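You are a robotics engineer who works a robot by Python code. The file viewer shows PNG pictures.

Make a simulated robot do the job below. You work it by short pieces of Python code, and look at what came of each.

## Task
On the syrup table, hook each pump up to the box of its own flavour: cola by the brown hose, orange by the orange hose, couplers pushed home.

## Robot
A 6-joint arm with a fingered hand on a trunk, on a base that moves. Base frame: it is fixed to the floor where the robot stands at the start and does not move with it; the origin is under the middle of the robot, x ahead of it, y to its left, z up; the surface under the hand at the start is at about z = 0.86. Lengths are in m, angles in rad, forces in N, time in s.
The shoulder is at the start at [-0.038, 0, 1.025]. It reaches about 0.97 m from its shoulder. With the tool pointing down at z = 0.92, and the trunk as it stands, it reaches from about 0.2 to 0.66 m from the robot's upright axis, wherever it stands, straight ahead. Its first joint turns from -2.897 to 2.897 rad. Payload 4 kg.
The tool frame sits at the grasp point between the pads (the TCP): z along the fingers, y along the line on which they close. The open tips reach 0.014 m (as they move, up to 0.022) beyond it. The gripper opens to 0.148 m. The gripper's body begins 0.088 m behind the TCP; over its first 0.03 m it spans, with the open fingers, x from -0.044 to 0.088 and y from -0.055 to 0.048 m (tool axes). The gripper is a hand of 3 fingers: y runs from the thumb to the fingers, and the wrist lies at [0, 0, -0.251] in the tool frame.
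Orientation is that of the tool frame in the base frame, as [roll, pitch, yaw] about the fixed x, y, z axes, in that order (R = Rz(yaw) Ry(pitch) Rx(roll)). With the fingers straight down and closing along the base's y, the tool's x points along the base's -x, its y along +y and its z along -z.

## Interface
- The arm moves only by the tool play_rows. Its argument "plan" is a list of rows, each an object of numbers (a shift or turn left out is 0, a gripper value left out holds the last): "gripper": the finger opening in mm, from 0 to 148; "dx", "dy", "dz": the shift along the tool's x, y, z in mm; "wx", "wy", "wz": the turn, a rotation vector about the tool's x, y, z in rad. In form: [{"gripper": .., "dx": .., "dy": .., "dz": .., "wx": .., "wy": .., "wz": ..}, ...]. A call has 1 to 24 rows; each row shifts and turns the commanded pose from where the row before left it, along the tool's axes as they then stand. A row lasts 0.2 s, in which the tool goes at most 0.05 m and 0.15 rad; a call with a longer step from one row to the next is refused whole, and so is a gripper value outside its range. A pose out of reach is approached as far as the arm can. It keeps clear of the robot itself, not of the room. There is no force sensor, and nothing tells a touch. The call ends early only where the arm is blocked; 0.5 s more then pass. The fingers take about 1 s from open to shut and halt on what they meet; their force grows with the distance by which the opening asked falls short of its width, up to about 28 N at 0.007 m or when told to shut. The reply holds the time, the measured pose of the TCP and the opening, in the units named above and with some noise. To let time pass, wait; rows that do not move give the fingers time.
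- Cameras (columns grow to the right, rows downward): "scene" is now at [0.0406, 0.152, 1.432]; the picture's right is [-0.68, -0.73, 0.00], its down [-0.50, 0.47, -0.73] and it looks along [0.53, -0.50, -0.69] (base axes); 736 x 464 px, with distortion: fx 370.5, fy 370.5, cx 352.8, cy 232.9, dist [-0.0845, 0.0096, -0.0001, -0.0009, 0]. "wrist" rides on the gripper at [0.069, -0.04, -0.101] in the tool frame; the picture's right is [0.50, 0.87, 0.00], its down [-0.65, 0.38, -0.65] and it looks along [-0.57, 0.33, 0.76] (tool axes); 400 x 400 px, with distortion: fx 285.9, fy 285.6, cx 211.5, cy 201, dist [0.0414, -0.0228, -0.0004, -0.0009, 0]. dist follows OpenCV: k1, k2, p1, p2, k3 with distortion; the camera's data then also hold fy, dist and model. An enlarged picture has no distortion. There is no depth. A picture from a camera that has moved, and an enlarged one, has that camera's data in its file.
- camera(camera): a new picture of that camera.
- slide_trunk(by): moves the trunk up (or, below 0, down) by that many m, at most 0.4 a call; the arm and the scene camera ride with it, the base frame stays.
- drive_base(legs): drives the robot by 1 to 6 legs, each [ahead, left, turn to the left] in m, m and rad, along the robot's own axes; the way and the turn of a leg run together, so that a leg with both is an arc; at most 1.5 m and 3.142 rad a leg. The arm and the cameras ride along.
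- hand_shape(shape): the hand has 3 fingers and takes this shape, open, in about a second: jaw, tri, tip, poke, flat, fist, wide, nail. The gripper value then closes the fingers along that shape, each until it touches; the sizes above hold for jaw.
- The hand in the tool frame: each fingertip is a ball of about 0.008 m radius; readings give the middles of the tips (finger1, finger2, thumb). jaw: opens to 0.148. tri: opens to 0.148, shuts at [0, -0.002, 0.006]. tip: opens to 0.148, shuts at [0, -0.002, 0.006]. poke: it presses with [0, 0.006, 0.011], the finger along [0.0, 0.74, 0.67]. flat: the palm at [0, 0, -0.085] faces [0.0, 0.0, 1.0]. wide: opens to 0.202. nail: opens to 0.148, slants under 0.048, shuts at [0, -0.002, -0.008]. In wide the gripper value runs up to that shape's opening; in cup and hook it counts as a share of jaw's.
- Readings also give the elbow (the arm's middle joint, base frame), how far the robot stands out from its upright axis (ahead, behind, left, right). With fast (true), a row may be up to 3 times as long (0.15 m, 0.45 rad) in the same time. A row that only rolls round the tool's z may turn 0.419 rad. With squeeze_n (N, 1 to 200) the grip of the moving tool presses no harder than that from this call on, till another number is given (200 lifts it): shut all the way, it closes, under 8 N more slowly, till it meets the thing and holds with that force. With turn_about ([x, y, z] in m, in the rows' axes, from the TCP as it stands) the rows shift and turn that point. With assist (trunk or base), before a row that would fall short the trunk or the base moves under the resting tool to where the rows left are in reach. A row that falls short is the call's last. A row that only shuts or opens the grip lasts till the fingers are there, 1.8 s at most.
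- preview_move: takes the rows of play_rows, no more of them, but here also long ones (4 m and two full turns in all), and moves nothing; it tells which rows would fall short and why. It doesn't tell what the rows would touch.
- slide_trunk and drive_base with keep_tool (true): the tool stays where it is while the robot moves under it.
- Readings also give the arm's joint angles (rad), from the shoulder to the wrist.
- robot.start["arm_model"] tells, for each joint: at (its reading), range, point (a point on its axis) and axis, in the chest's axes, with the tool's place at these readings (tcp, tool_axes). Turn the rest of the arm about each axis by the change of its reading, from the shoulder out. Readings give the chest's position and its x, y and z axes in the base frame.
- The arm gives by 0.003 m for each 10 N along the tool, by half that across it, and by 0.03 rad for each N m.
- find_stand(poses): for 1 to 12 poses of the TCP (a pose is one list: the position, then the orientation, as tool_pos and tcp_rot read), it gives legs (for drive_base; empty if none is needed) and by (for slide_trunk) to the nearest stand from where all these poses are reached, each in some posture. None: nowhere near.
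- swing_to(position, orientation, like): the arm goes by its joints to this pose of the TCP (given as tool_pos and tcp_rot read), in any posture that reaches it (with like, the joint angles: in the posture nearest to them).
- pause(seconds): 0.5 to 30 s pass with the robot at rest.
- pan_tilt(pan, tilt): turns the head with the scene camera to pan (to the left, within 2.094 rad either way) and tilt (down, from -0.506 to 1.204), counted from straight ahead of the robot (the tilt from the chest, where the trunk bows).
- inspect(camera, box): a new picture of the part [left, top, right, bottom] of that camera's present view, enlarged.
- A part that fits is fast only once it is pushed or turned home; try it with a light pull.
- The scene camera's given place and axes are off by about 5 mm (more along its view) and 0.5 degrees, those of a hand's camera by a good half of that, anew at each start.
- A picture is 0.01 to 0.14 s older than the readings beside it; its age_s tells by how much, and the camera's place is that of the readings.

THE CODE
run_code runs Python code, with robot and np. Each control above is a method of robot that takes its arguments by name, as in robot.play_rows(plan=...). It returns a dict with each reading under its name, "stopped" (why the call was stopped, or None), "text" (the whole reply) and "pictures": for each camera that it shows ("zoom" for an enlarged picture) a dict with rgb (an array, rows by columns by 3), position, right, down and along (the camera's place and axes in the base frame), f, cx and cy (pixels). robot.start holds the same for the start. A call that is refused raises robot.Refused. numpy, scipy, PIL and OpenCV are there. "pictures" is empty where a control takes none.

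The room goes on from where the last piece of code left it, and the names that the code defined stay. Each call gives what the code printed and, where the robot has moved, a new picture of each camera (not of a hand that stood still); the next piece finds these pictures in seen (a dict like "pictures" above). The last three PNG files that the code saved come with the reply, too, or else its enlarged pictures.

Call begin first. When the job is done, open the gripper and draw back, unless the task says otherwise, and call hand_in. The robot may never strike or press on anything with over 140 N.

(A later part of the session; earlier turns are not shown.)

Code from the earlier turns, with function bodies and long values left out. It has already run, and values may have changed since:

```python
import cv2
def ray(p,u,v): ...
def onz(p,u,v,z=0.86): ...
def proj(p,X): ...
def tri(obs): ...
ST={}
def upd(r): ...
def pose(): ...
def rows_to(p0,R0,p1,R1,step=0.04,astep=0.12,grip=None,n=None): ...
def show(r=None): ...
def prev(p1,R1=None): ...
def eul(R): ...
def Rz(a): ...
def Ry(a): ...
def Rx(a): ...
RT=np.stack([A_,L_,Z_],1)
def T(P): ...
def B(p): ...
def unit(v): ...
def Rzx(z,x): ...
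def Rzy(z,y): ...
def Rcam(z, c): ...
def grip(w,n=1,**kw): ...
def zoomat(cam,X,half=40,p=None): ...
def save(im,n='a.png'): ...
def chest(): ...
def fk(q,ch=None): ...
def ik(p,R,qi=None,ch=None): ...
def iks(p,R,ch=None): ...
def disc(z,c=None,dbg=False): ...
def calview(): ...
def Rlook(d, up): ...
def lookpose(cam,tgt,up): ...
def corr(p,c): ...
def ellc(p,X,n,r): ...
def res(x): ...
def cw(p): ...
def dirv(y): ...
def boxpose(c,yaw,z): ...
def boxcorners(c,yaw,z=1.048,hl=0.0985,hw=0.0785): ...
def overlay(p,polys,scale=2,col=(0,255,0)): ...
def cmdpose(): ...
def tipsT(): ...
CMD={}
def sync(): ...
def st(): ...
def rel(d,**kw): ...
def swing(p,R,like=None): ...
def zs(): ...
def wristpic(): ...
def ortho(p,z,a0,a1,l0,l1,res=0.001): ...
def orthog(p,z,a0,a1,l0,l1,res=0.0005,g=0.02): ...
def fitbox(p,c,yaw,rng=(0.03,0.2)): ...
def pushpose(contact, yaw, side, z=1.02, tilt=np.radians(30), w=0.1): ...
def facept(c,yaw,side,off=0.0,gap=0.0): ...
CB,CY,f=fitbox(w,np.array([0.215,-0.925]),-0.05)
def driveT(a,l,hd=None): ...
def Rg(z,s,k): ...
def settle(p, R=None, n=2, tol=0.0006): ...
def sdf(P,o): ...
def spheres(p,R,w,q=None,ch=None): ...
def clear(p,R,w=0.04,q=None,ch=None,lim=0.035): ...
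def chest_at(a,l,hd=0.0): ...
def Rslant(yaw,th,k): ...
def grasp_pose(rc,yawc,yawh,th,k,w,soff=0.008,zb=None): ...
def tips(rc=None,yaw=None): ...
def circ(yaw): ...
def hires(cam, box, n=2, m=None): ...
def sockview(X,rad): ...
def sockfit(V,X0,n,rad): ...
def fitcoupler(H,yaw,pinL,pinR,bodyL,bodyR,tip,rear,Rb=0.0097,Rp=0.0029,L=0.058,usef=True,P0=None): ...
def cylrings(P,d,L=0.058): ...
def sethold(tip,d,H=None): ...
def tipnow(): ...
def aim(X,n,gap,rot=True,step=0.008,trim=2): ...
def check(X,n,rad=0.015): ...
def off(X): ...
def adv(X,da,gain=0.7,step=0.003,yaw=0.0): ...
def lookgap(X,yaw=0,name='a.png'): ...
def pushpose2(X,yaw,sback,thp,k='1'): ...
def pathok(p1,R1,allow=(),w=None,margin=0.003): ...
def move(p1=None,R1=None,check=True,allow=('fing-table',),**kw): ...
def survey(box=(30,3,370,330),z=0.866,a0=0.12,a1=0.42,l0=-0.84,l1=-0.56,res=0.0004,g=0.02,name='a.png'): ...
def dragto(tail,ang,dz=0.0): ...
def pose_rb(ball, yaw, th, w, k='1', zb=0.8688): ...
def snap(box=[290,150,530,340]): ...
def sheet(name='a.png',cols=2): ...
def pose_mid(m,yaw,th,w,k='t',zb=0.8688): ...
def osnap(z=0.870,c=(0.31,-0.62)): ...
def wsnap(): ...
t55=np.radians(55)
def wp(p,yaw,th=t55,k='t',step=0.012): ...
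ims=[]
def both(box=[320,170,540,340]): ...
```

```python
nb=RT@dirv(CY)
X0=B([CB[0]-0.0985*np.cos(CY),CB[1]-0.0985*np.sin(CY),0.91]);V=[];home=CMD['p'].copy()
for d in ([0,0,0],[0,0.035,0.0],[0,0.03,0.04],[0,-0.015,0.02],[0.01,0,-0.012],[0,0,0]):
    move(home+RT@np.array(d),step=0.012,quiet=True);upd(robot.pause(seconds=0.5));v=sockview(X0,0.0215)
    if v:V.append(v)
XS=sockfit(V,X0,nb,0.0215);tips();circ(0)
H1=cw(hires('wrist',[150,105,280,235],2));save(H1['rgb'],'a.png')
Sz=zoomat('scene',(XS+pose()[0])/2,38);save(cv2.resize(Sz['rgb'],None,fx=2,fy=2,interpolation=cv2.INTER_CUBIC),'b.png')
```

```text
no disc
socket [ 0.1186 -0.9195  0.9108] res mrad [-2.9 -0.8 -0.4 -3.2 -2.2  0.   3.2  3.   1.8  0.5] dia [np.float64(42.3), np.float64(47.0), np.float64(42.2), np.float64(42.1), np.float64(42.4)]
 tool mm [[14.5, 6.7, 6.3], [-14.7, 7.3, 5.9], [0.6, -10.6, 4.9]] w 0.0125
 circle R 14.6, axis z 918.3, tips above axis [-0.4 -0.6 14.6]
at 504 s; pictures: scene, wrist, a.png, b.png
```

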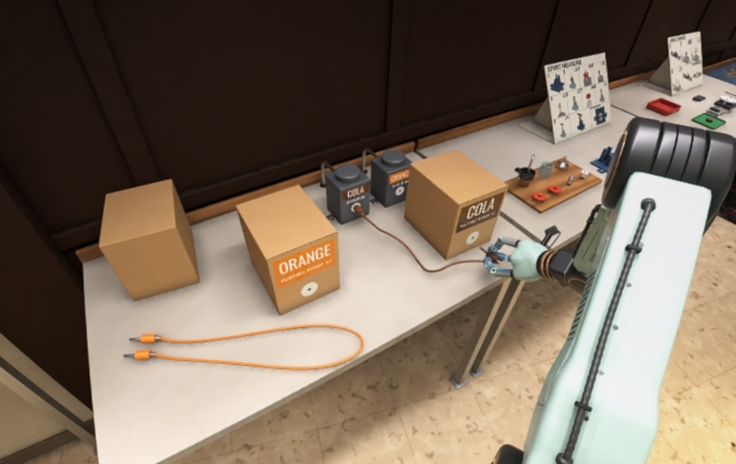

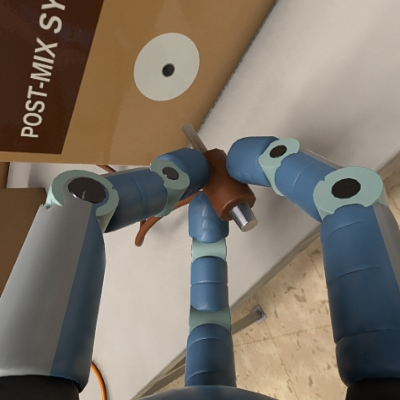

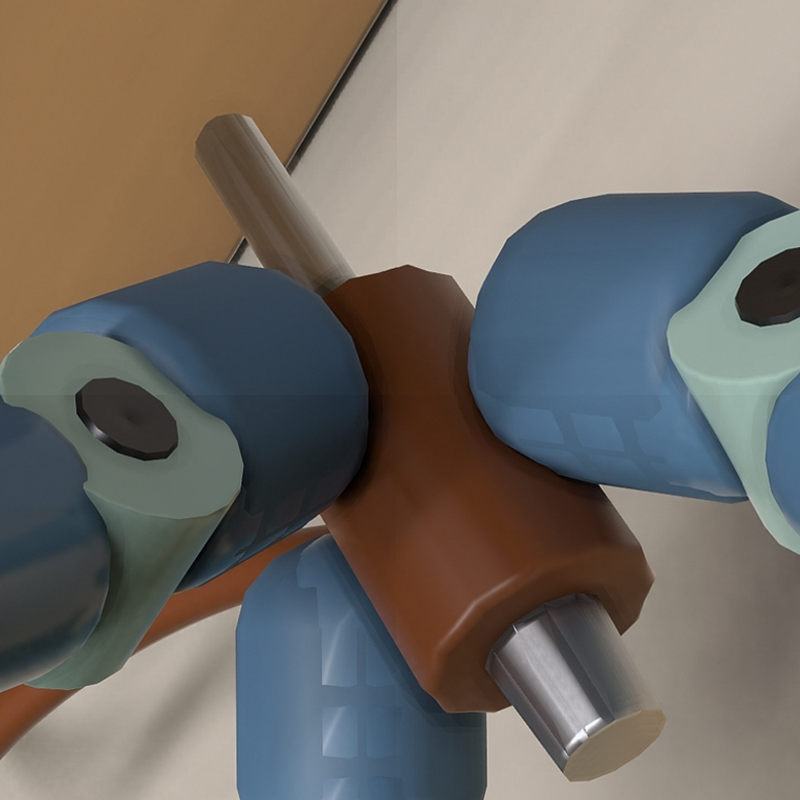

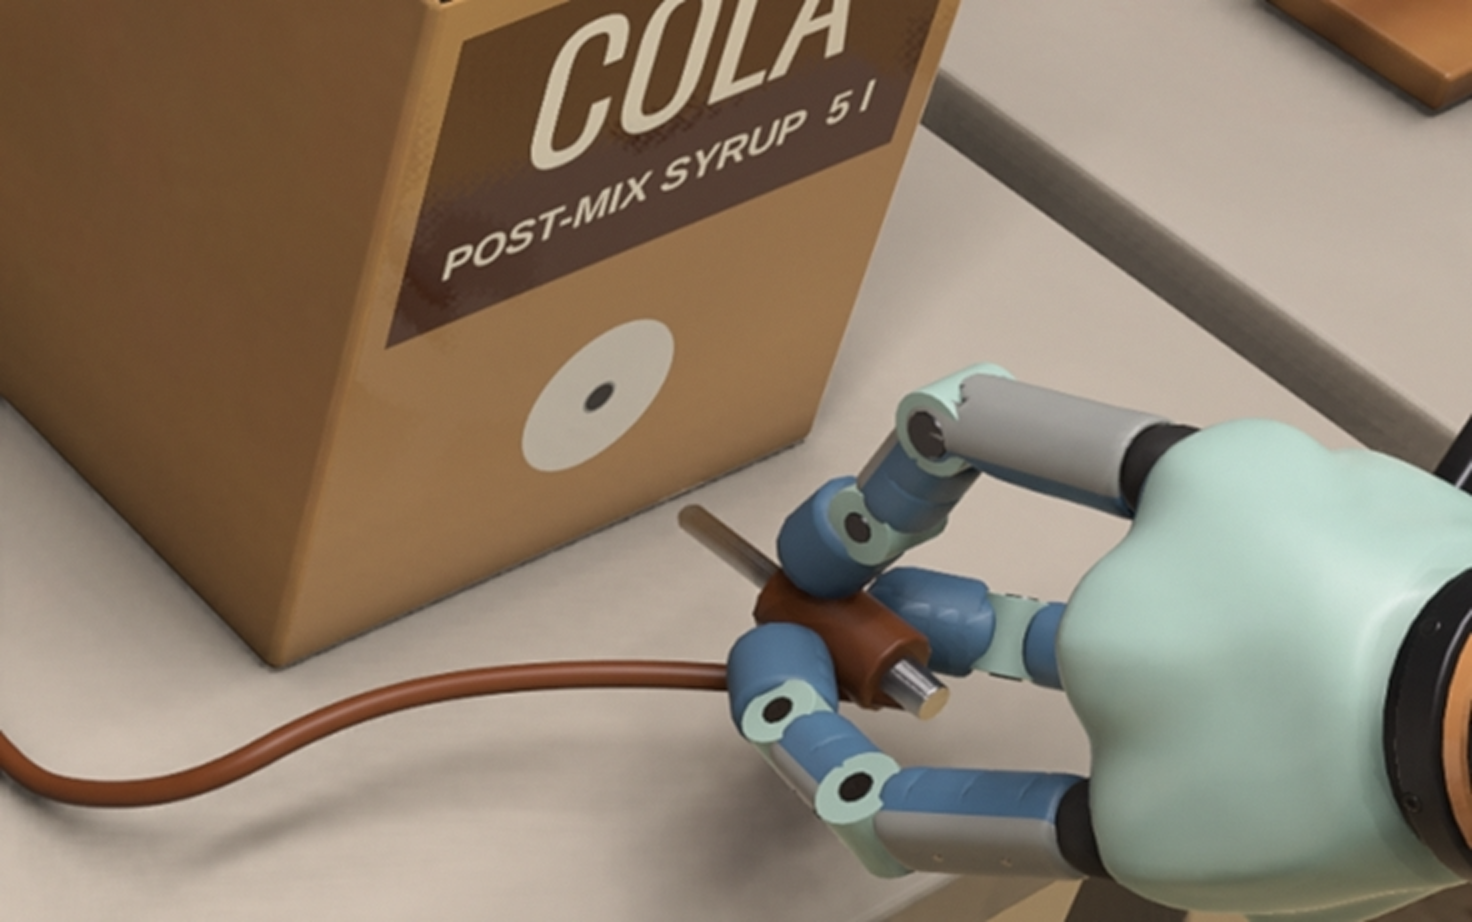

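```python
P,d=fitcoupler(H1,0,[(197,160),(228,212),(260,266)],[(250,118),(300,196),(355,278)],[(325,520),(372,602),(420,683)],[(452,276),(600,487),(640,545)],(219,131),(540,628),Rb=0.0094,Rp=0.00287,P0=B([0.025,-0.905,0.918]))
def scenefix(Sz,X,uv):
    S=dict(Sz);du=np.array(uv)-proj(Sz,X)[0];S['cx']=Sz['cx']+du[0];S['cy']=Sz['cy']+du[1];print('scene shift px',du);return S
Sf=scenefix(Sz,XS,((598.5-0.5)/2,(396-0.5)/2))
t1,e1=tri([(H1,217,128),(Sf,(686-.5)/2,(512-.5)/2)]);t2,e2=tri([(H1,616,746),(Sf,(933-.5)/2,(701-.5)/2)])
print(T(t1),e1,T(t2),e2,np.linalg.norm(t1-t2),RT.T@unit(t1-t2))
```

```text
rear [ 0.0234 -0.9053  0.9186] tip [ 0.0812 -0.9077  0.9152] yaw,pitch [-0.041 -0.06 ] radii [ 2.966   9.4049 14.9497] res [-1.   0.1  1.4  0.4 -0.6  0.  -0.6 -0.2 -0.3  0.3  0.4  0.3 -0.1  0.3
 -0.  -0.3  0.1 -0.2 -1.2  0.   0.8  0.5  0.  -0.6]
scene shift px [ 1.9517 21.7997]
[ 0.0812 -0.9071  0.9139] [0.0005, 0.0005] [ 0.0128 -0.9051  0.9192] [0.0, 0.0] 0.0686519120871787 [ 0.9966 -0.0298 -0.0766]
at 504 s; pictures: none, as the robot has not moved
```

```python
sethold(B([0.0812,-0.9074,0.9146]),RT@unit([1,-0.035,-0.067]))
def rest(t=0.6): upd(robot.pause(seconds=t))
aim(XS,nb,0.015,trim=0);rest()
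aim(XS,nb,0.005,rot=False,trim=0,step=0.004);rest()
def offy(X,yaw): return np.round(Rz(-yaw)@off(X)*1000,1)
print(offy(XS,CY))
def check(X,n,shift=(0,0)):
    t,d=tipnow();ims=[]
    z=cw(zoomat('wrist',(X+t)/2,40))
    im=z['rgb'].copy()
    for Q,c in((t,(0,255,0)),(X,(255,0,0))):
        u,v=proj(z,Q)[0];cv2.drawMarker(im,(int(round(u)),int(round(v))),c,cv2.MARKER_CROSS,9,1)
    ims.append(cv2.resize(im,(700,700),interpolation=cv2.INTER_CUBIC))
    s=zoomat('scene',X,38);u,v=proj(s,X)[0]+shift;im=s['rgb'].copy()
    for Q,c in((t,(0,255,0)),(t-d*0.02,(0,255,0)),(X,(255,0,0))):
        uu,vv=proj(s,Q)[0]+shift;cv2.drawMarker(im,(int(round(uu)),int(round(vv))),c,cv2.MARKER_CROSS,3,1)
    u0=int(np.clip(u-70,0,im.shape[1]-175));v0=int(np.clip(v-70,0,im.shape[0]-175))
    ims.append(cv2.resize(im[v0:v0+175,u0:u0+175],(700,700),interpolation=cv2.INTER_CUBIC))
    save(np.hstack(ims),'a.png');return z,s
SH=np.array([1.95,21.8])
z,s=check(XS,nb,SH)
```

```text
t 505.4 T [ 0.0571 -0.9156  0.9176] err mm [ 0.4  0.5 -0.4] rerr [-0.003  0.001  0.003] w 0.0125 q [ 1.12  0.89  0.    1.8  -1.32 -0.95 -2.66]
 tip-hole mm [-13.9   2.   -2.4] dir [ 0.9994 -0.036   0.0001]
t 506.9 T [ 0.0663 -0.9188  0.9189] err mm [ 0.2 -0.8 -1.7] rerr [-0.001  0.002  0.003] w 0.0125 q [ 1.1   0.9   0.    1.78 -1.32 -0.94 -2.63]
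 tip-hole mm [-4.8 -1.2 -1.2] dir [ 0.9994 -0.036  -0.0009]
[-4.8 -1.4 -0.9]
at 508 s; pictures: scene, wrist, a.png
```

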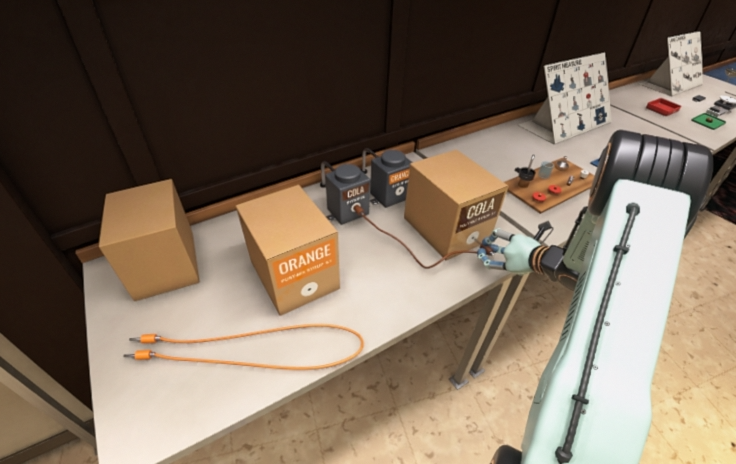

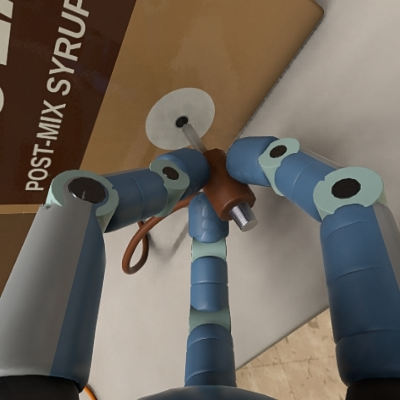

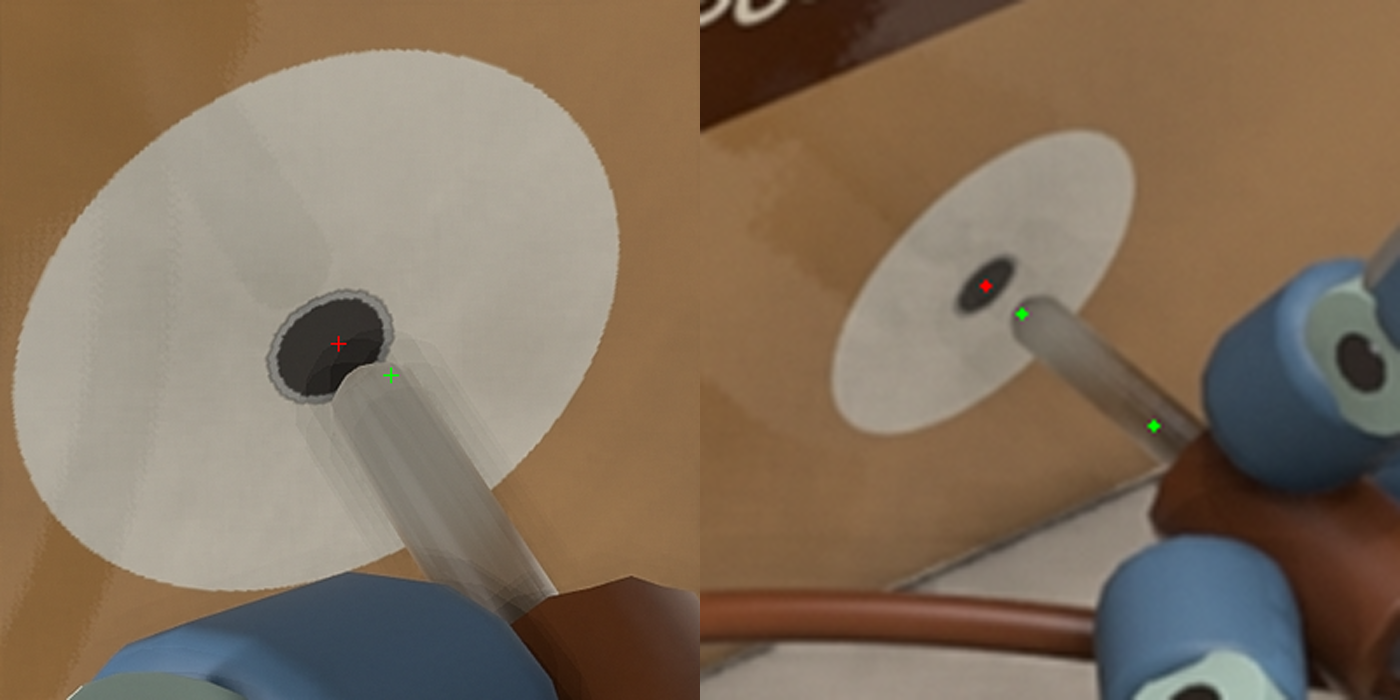

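```python
ims=[];nT=dirv(CY)
for i in range(5):
    rel(nT*0.004,step=0.002,check=False);print(offy(XS,CY));tips()
    ims.append(robot.inspect(camera='wrist',box=[140,85,280,225])['pictures']['zoom']['rgb'])
    if (RT.T@(CMD['p']-pose()[0]))[0]>0.0035: break
sheet(cols=3)
```

```text
t 508.2 T [ 0.0689 -0.9187  0.9196] err mm [-1.1 -0.6 -1. ] rerr [-0.001  0.001  0.003] w 0.0125 q [ 1.09  0.9   0.    1.77 -1.32 -0.93 -2.63]
[-2.  -1.3 -0.4]
 tool mm [[14.5, 6.7, 6.3], [-14.7, 7.3, 5.9], [0.6, -10.6, 4.9]] w 0.0125
t 508.9 T [ 0.0742 -0.919   0.9201] err mm [ 0.1 -0.7 -0.5] rerr [-0.003  0.001  0.003] w 0.0125 q [ 1.09  0.9   0.    1.76 -1.31 -0.93 -2.62]
[ 3.2 -1.3  0.1]
 tool mm [[14.5, 6.7, 6.3], [-14.7, 7.3, 5.9], [0.6, -10.6, 4.9]] w 0.0125
t 509.6 T [ 0.0787 -0.919   0.9201] err mm [ 0.6 -0.5 -0.5] rerr [-0.001  0.001  0.003] w 0.0125 q [ 1.08  0.9   0.    1.76 -1.31 -0.92 -2.62]
[ 7.7 -1.1  0.1]
 tool mm [[14.5, 6.7, 6.3], [-14.7, 7.3, 5.9], [0.6, -10.6, 4.9]] w 0.0125
t 510.3 T [ 0.0819 -0.9182  0.9195] err mm [-0.2  0.4 -1.1] rerr [-0.001  0.001  0.003] w 0.0125 q [ 1.08  0.9   0.    1.75 -1.31 -0.92 -2.61]
[10.9 -0.2 -0.5]
 tool mm [[14.8, 7.9, 6.8], [-14.7, 7.3, 5.9], [0.6, -10.6, 4.9]] w 0.0125
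t 510.8 T [ 0.0828 -0.9203  0.9194] err mm [-3.3 -1.5 -1.2] rerr [-0.001  0.002  0.003] w 0.0125 q [ 1.07  0.9   0.    1.75 -1.31 -0.92 -2.61]
[11.9 -2.3 -0.7]
 tool mm [[14.8, 7.9, 6.8], [-14.7, 7.3, 5.9], [0.1, -9.7, 4.2]] w 0.0125
at 511 s; pictures: scene, wrist, a.png
```

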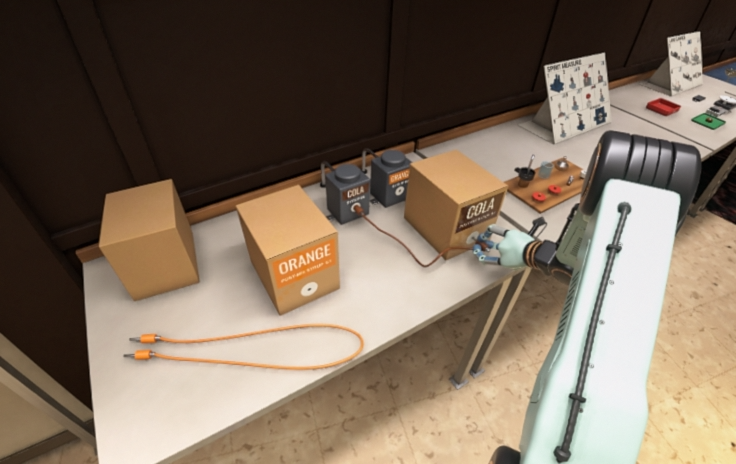

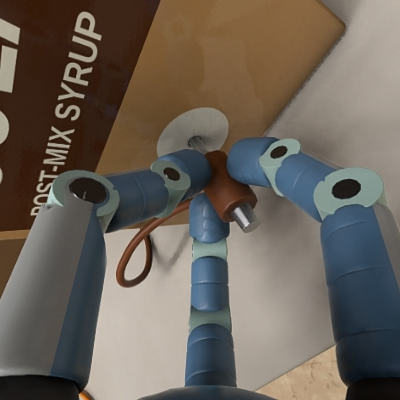

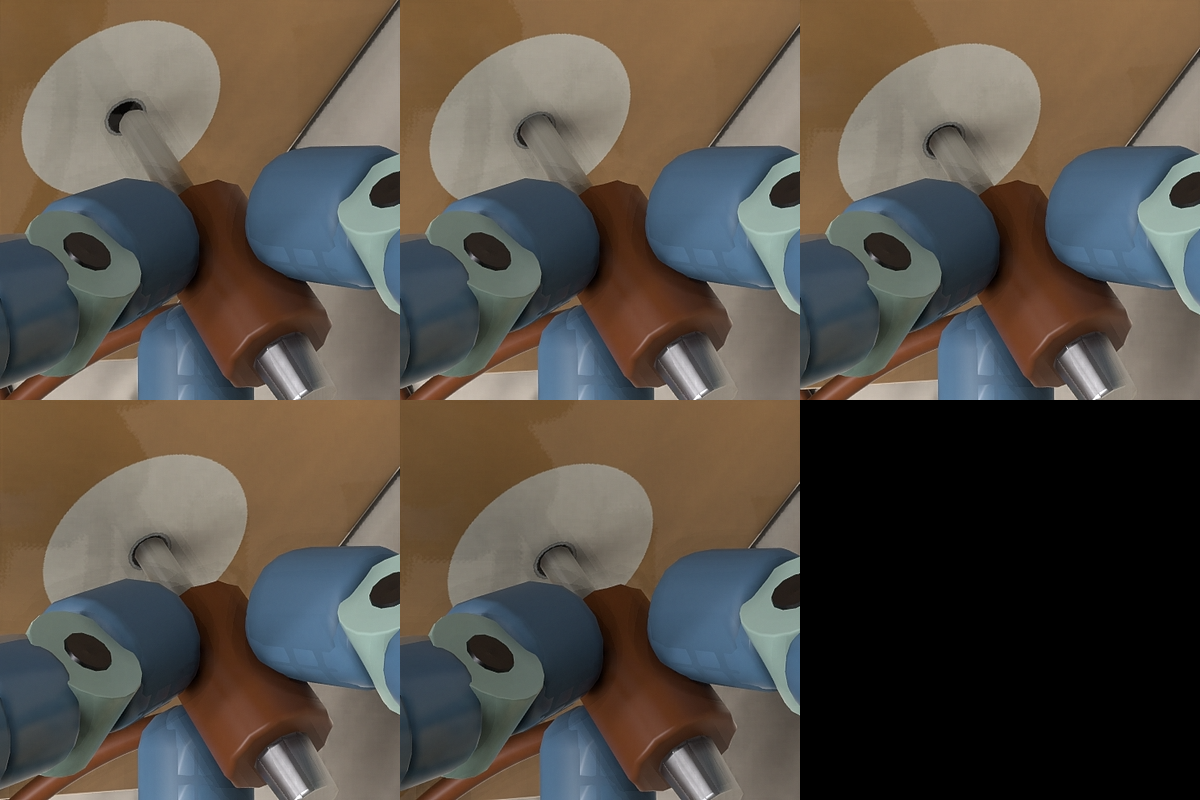

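```python
import inspect as _i
st()
```

```text
t 510.8 T [ 0.0828 -0.9203  0.9194] err mm [-3.3 -1.5 -1.2] rerr [-0.001  0.002  0.003] w 0.0125 q [ 1.07  0.9   0.    1.75 -1.31 -0.92 -2.61]
at 511 s; pictures: none, as the robot has not moved
```

```python
print(offy(XS,CY)); print(tipsT()); print(T(XS))
z,s=check(XS,nb,SH)
w=cw(robot.camera(camera='wrist')['pictures']['wrist']) if False else None
r=robot.camera(camera='scene');save(r['pictures']['scene']['rgb'],'b.png')
r=robot.camera(camera='wrist');save(cv2.resize(r['pictures']['wrist']['rgb'],None,fx=2,fy=2),'c.png')
```

```text
[11.9 -2.3 -0.7]
[[ 0.0839 -0.9352  0.9091]
 [ 0.0846 -0.9057  0.9101]
 [ 0.0914 -0.9208  0.9255]]
[ 0.1186 -0.9195  0.9108]
at 511 s; pictures: a.png, b.png, c.png
```

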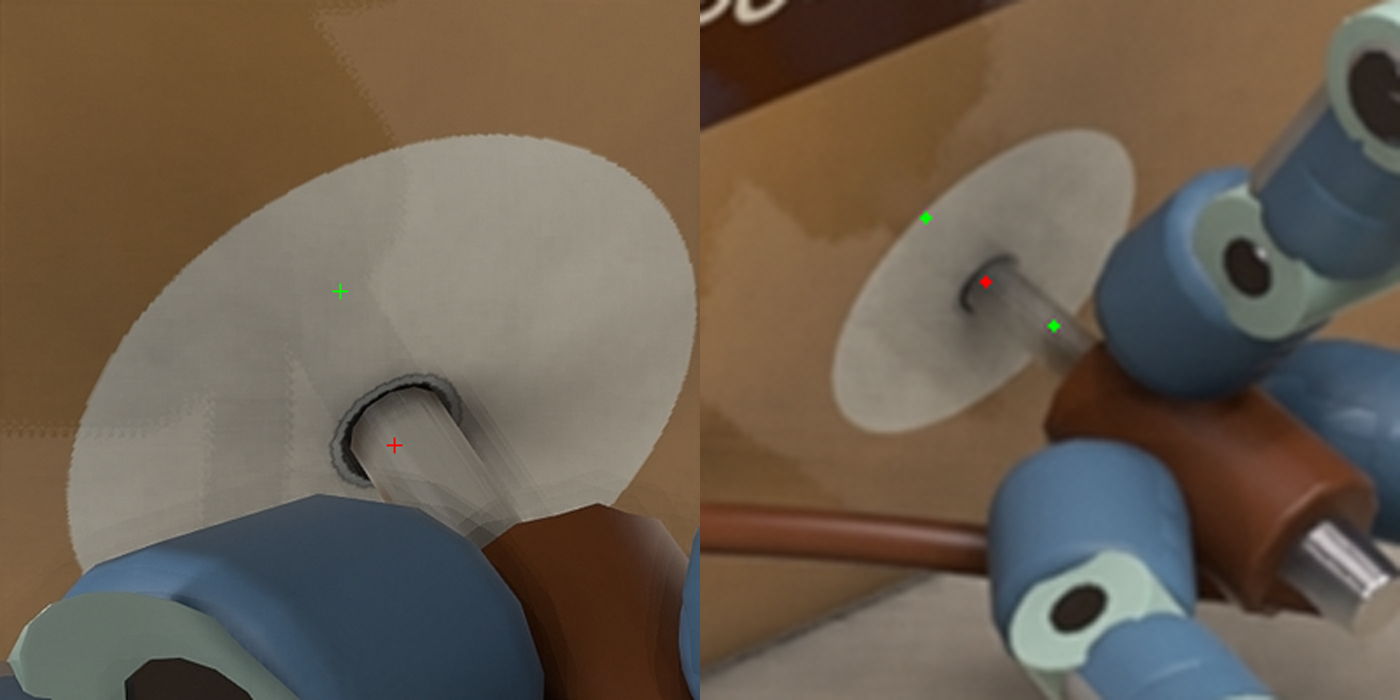

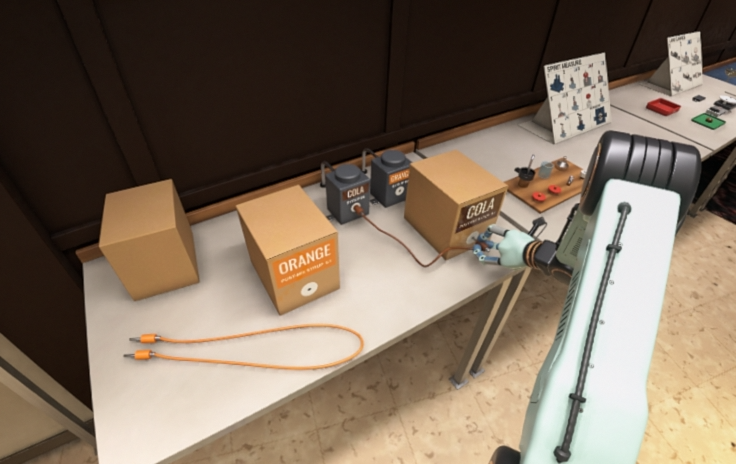

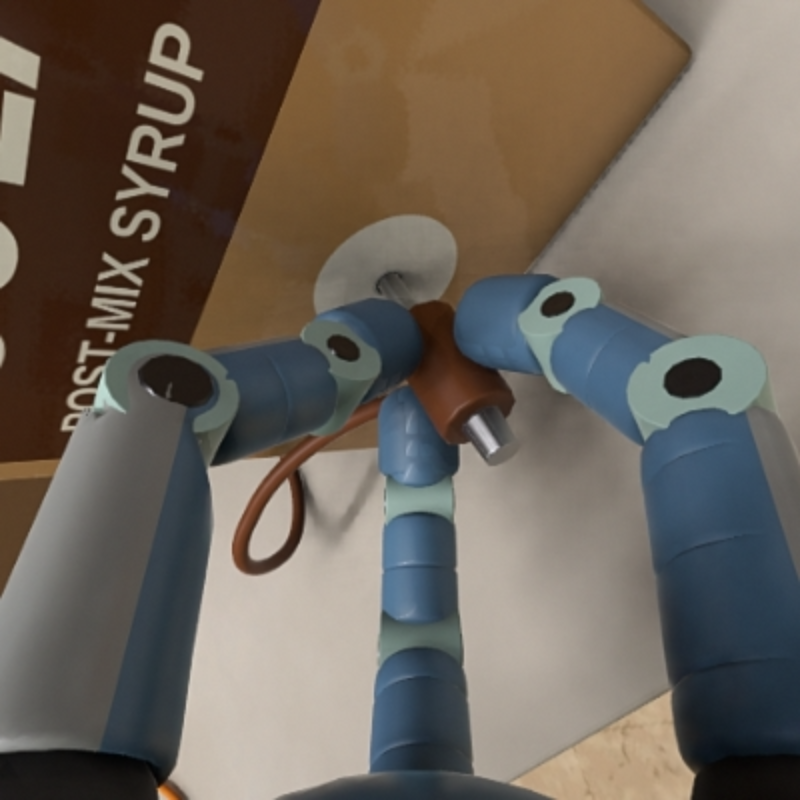

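```python
grip(0,squeeze_n=11);robot.pause(seconds=0.5)
for i in range(4):
    move(CMD['p']+nb*0.003,check=False,quiet=True);st();print(offy(XS,CY),np.round(tipsT()[:,0],4))
z,s=check(XS,nb,SH)
```

```text
t 512.6 T [ 0.0869 -0.9177  0.9215] err mm [-2.1  1.2  0.9] rerr [-0.001  0.002  0.003] w 0.0116 q [ 1.06  0.9   0.    1.74 -1.31 -0.91 -2.6 ]
[15.9  0.5  1.4] [0.088  0.0887 0.0946]
t 513.1 T [ 0.0897 -0.9193  0.9203] err mm [-2.3 -0.2 -0.3] rerr [-0.001  0.004  0.003] w 0.0116 q [ 1.06  0.91  0.    1.74 -1.31 -0.91 -2.6 ]
[18.8 -0.9  0.1] [0.0908 0.0921 0.0974]
t 513.5 T [ 0.092  -0.9193  0.9202] err mm [-3.  -0.2 -0.4] rerr [-0.001  0.004  0.003] w 0.0116 q [ 1.06  0.91  0.    1.73 -1.31 -0.91 -2.59]
[21.1 -0.9  0. ] [0.0931 0.0936 0.0997]
t 514.0 T [ 0.0924 -0.9183  0.9195] err mm [-5.7  1.  -1.1] rerr [-0.001  0.005  0.002] w 0.0115 q [ 1.05  0.91  0.    1.73 -1.31 -0.9  -2.59]
[21.3  0.1 -0.7] [0.0923 0.094  0.0995]
at 514 s; pictures: scene, wrist, a.png
```

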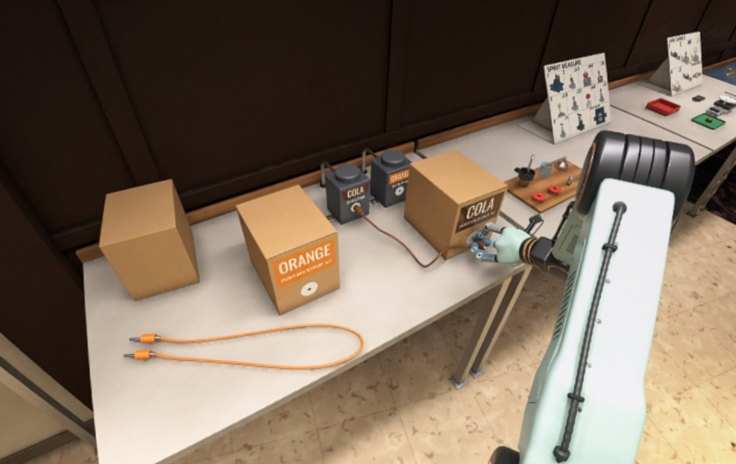

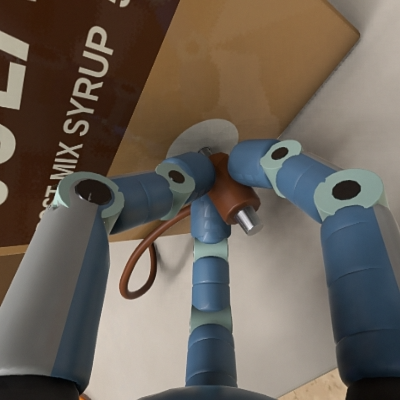

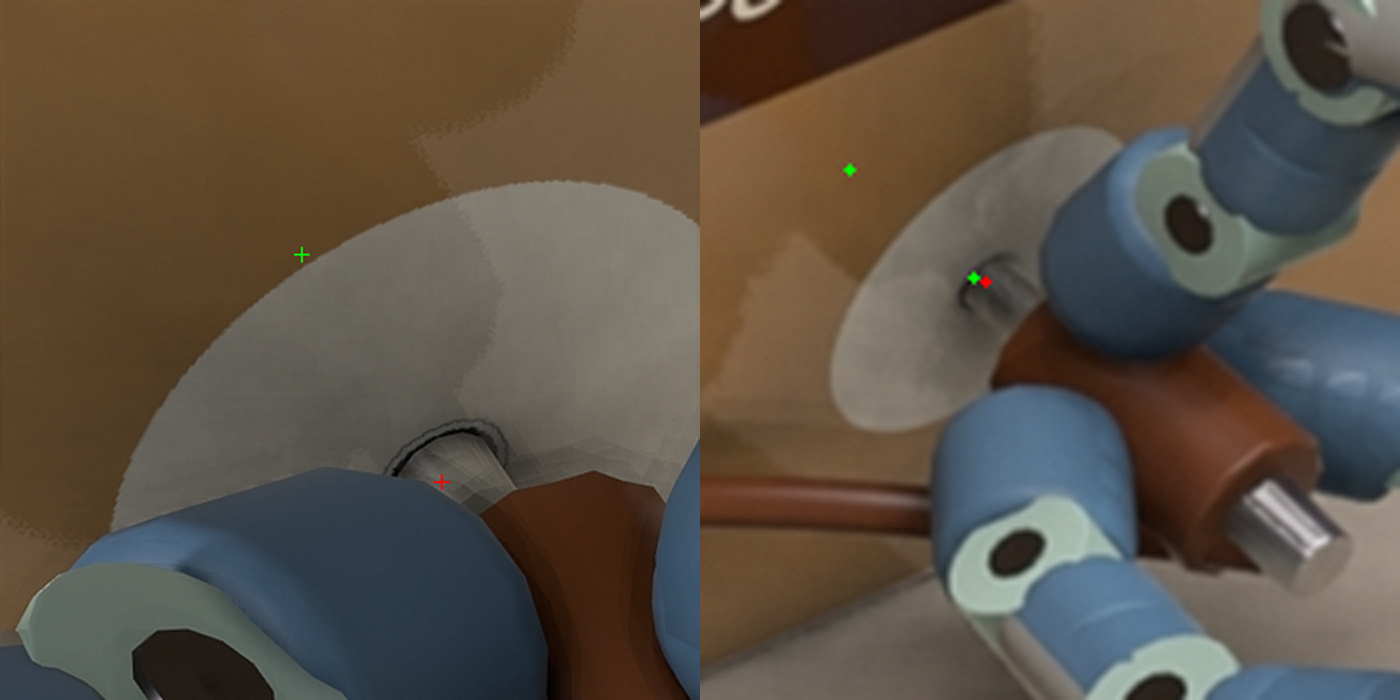

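```python
move(CMD['p']-nb*0.005,check=False,quiet=True);st()
grip(21);st();print(np.round(tipsT(),4))
move(CMD['p']-nb*0.005,check=False,quiet=True)
grip(32);st();print(np.round(tipsT(),4))
z,s=check(XS,nb,SH)
```

```text
t 514.4 T [ 0.0918 -0.9183  0.9195] err mm [-1.2  0.8 -1.1] rerr [-0.002  0.003  0.004] w 0.0114 q [ 1.06  0.91  0.    1.73 -1.31 -0.91 -2.59]
t 515.5 T [ 0.0929 -0.9185  0.9197] err mm [-0.1  0.6 -0.9] rerr [-0.005  0.003  0.   ] w 0.0228 q [ 1.06  0.91  0.    1.73 -1.3  -0.91 -2.6 ]
[[ 0.0922 -0.9353  0.909 ]
 [ 0.0943 -0.9015  0.9088]
 [ 0.1082 -0.919   0.9322]]
t 516.9 T [ 0.0868 -0.9211  0.9197] err mm [-1.2 -2.2 -0.9] rerr [-0.002  0.     0.   ] w 0.0328 q [ 1.06  0.91  0.    1.74 -1.3  -0.91 -2.6 ]
[[ 0.0852 -0.9421  0.9068]
 [ 0.0849 -0.8998  0.9062]
 [ 0.1047 -0.9219  0.9373]]
at 517 s; pictures: scene, wrist, a.png
```

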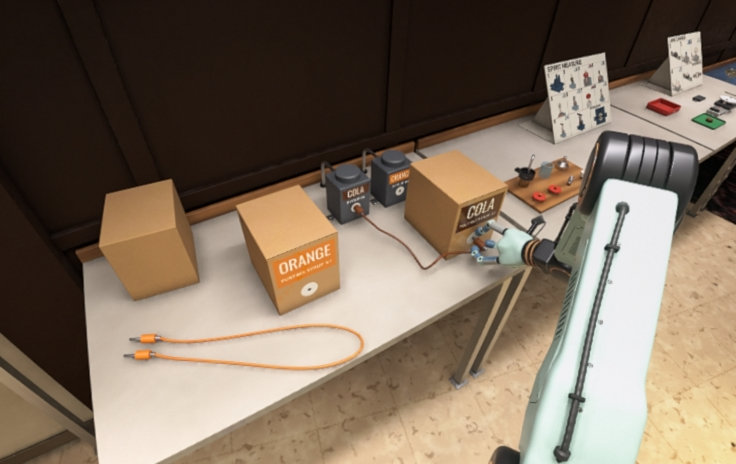

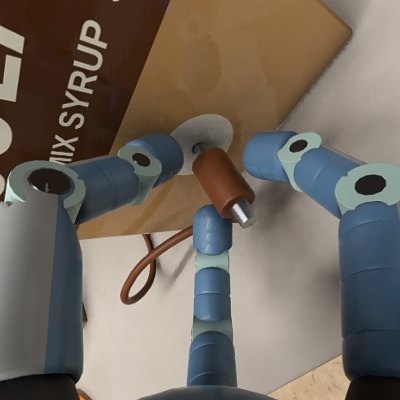

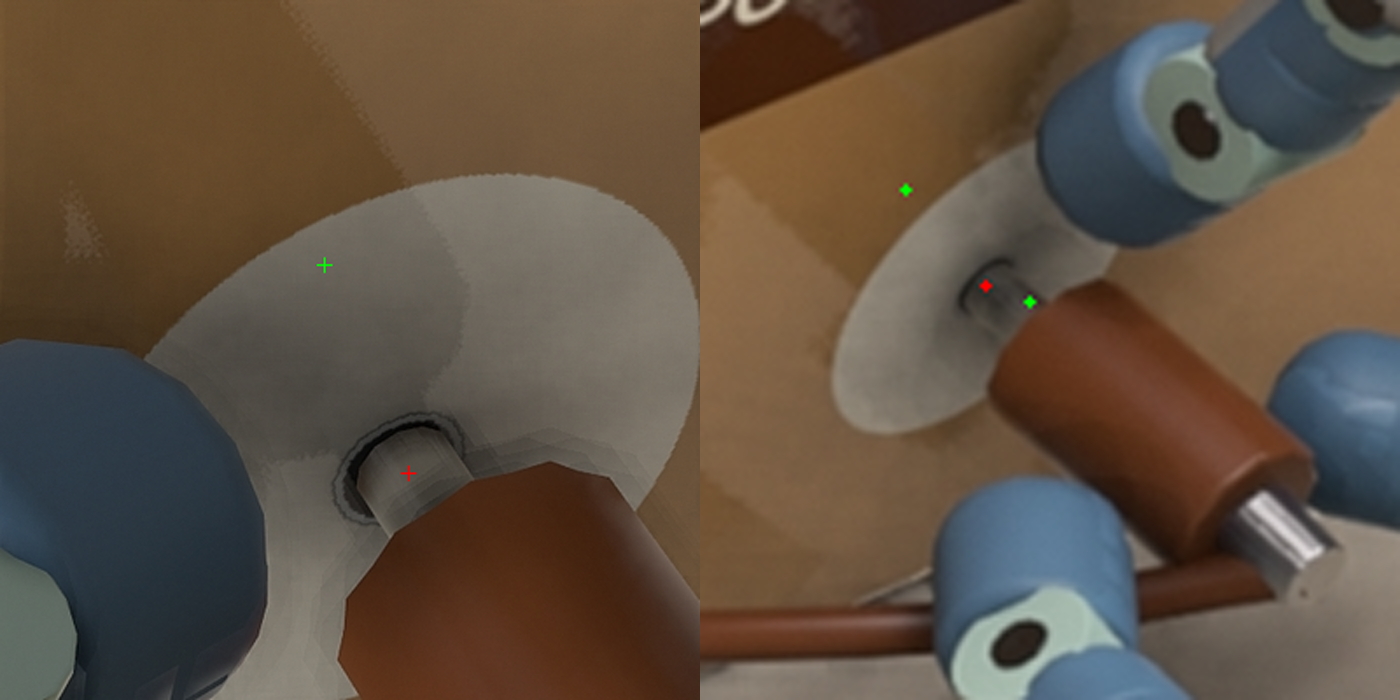

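```python
move(CMD['p']-CMD['R'][:,2]*0.03,check=False,quiet=True,step=0.01,grip=36);st()
p,R=pushpose2(XS,CY,0.009+0.0295+0.022,np.radians(70),k='t')
print(T(p), pathok(p,R,('fing-table',),36))
move(p,R,step=0.01,astep=0.05,check=False,quiet=True);st();print(np.round(tipsT(),4))
z,s=check(XS,nb,SH)
```

```text
t 518.0 T [ 0.0636 -0.9166  0.9355] err mm [ 1.2  1.2 -0.6] rerr [-0.002  0.     0.   ] w 0.0372 q [ 1.11  0.86  0.    1.8  -1.34 -0.94 -2.61]
[ 0.0525 -0.9167  0.9128] True
t 519.3 T [ 0.0524 -0.9169  0.9126] err mm [-0.2 -0.2 -0.2] rerr [0.003 0.    0.004] w 0.0355 q [ 1.15  1.    0.    1.79 -1.22 -1.17 -2.79]
[[ 0.0527 -0.9393  0.8982]
 [ 0.0545 -0.8971  0.9025]
 [ 0.0666 -0.9172  0.9348]]
at 519 s; pictures: scene, wrist, a.png
```

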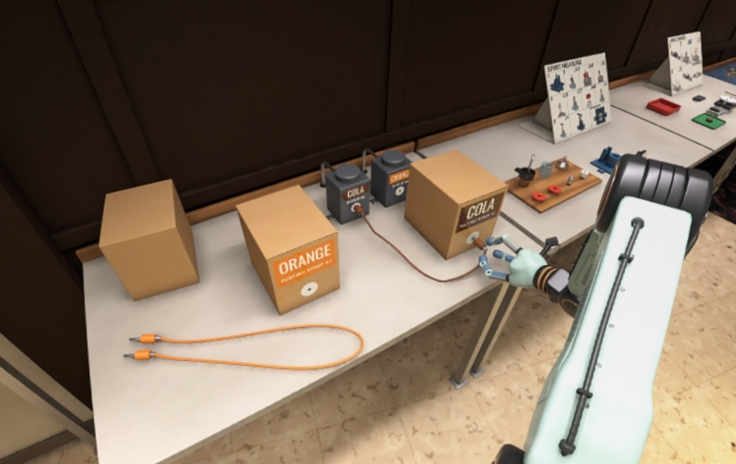

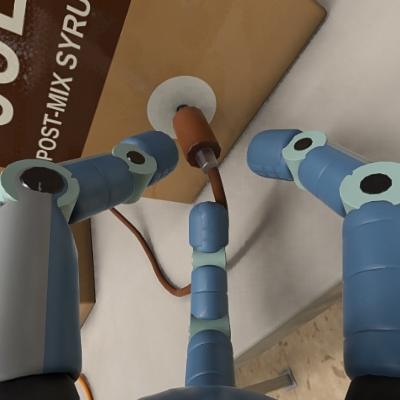

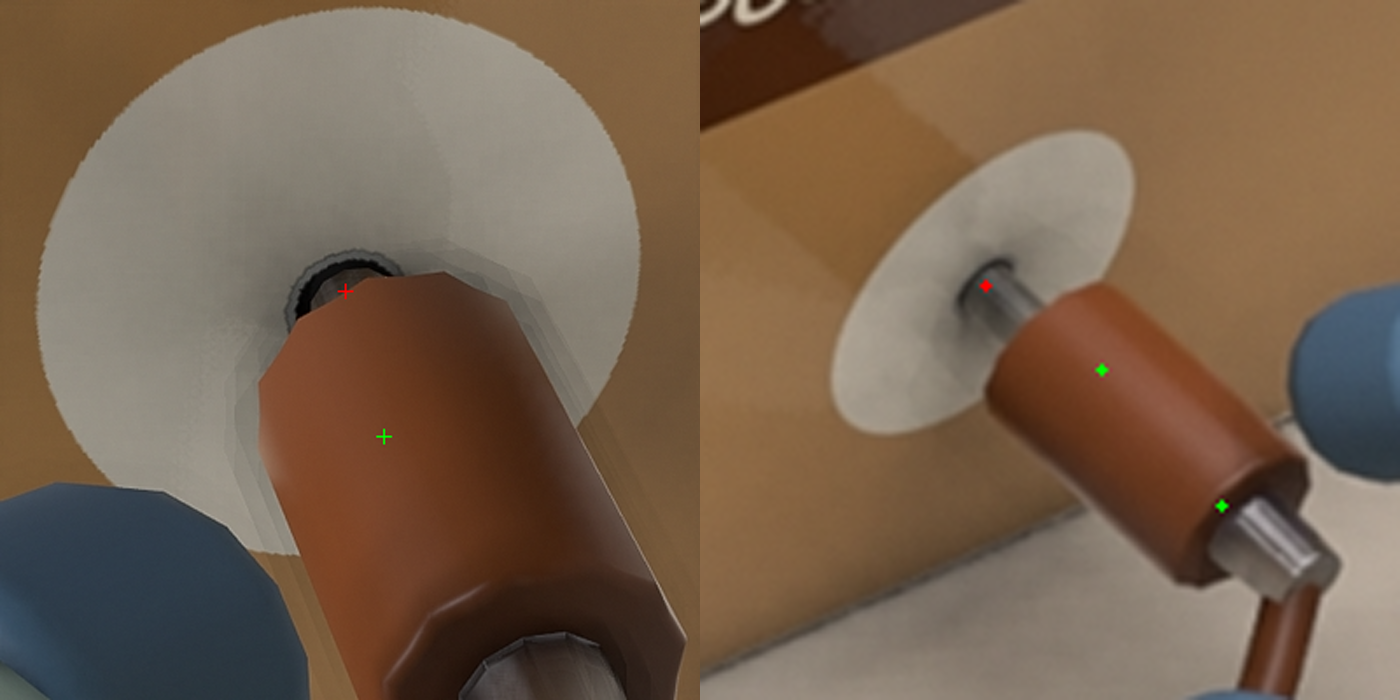

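```python
move(CMD['p']+nb*0.010,check=False,quiet=True,step=0.005)
grip(0,squeeze_n=10);upd(robot.pause(seconds=0.6));st();print(np.round(tipsT(),4))
z,s=check(XS,nb,SH)
```

```text
t 522.7 T [ 0.0611 -0.9172  0.9139] err mm [-1.5 -0.   1.1] rerr [0.002 0.    0.003] w 0.0033 q [ 1.14  1.    0.    1.78 -1.21 -1.16 -2.78]
[[ 0.0647 -0.9266  0.9066]
 [ 0.066  -0.907   0.9078]
 [ 0.0703 -0.9181  0.9216]]
at 523 s; pictures: scene, wrist, a.png
```

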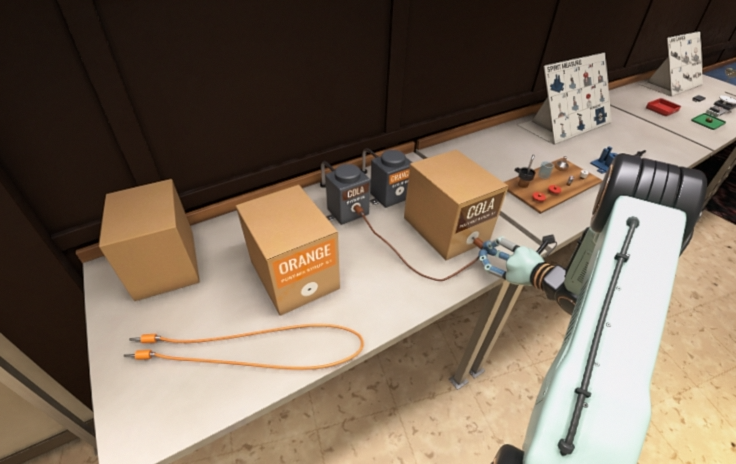

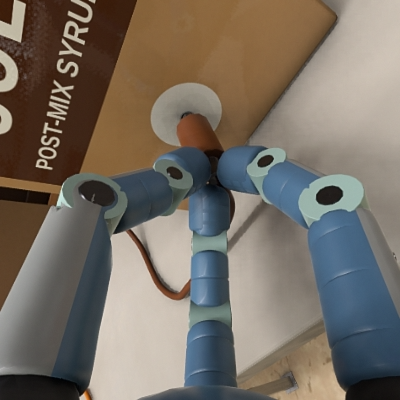

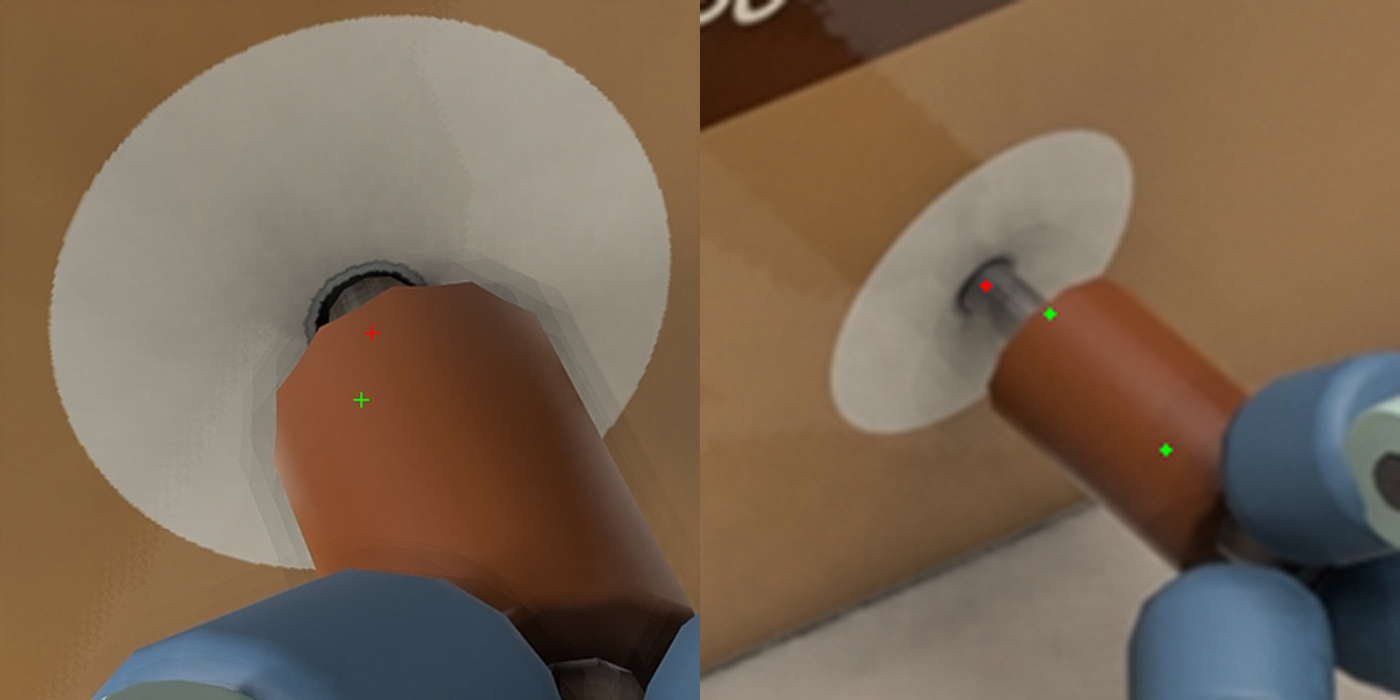

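```python
def perr(n): return float((CMD['p']-pose()[0])@n*1000)
for i in range(8):
    move(CMD['p']+nb*0.003,check=False,quiet=True);e=perr(nb);print(i,round(e,1),np.round(T(pose()[0]),4),ST['gripper_width'],np.round(tipsT()[:,0],4))
    if e>8.5:break
z,s=check(XS,nb,SH)
```

```text
0 3.7 [ 0.0618 -0.9175  0.9144] 0.0035 [0.0644 0.0663 0.0707]
1 5.6 [ 0.0629 -0.9165  0.9138] 0.0039 [0.0656 0.0675 0.0718]
2 8.1 [ 0.0633 -0.918   0.9141] 0.0039 [0.066  0.0679 0.0701]
3 7.4 [ 0.0672 -0.9172  0.9151] 0.0044 [0.0702 0.0718 0.0739]
4 8.6 [ 0.0689 -0.9176  0.9152] 0.0044 [0.072  0.0735 0.0757]
at 526 s; pictures: scene, wrist, a.png
```

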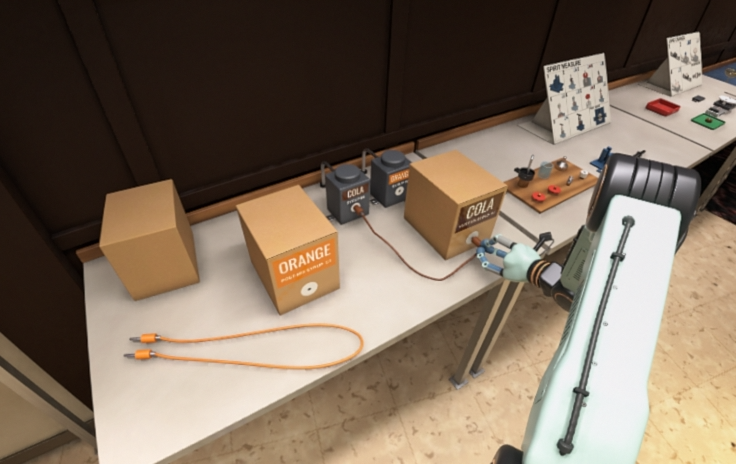

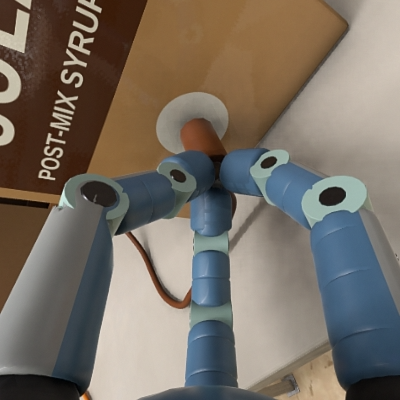

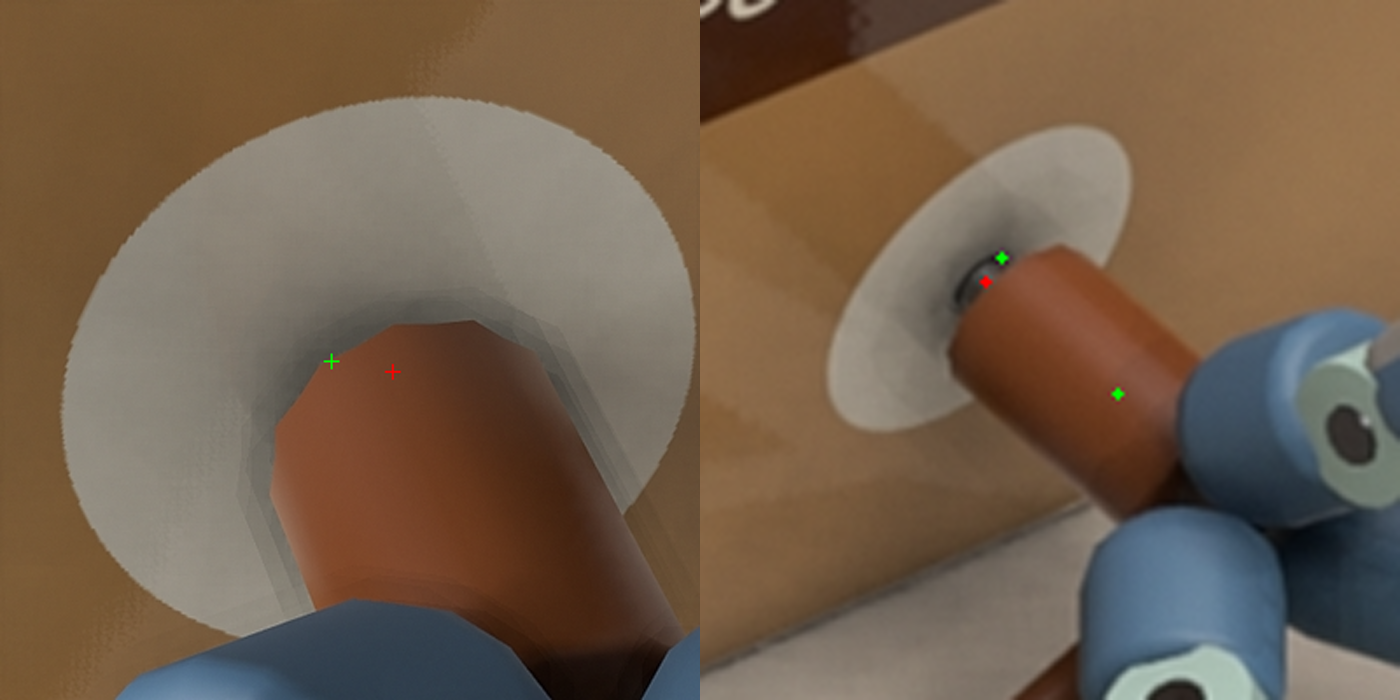

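```python
for i in range(3):
    move(CMD['p']+nb*0.0025,check=False,quiet=True);e=perr(nb);print(i,round(e,1),np.round(T(pose()[0]),4),ST['gripper_width'],np.round(tipsT()[:,0],4))
    if e>12:break
z,s=check(XS,nb,SH)
```

```text
0 8.0 [ 0.0721 -0.9173  0.916 ] 0.0044 [0.0751 0.0766 0.0788]
1 8.3 [ 0.0742 -0.9178  0.9154] 0.0044 [0.0772 0.0788 0.081 ]
2 9.6 [ 0.0754 -0.9166  0.9148] 0.0045 [0.0785 0.08   0.0828]
at 527 s; pictures: scene, wrist, a.png
```

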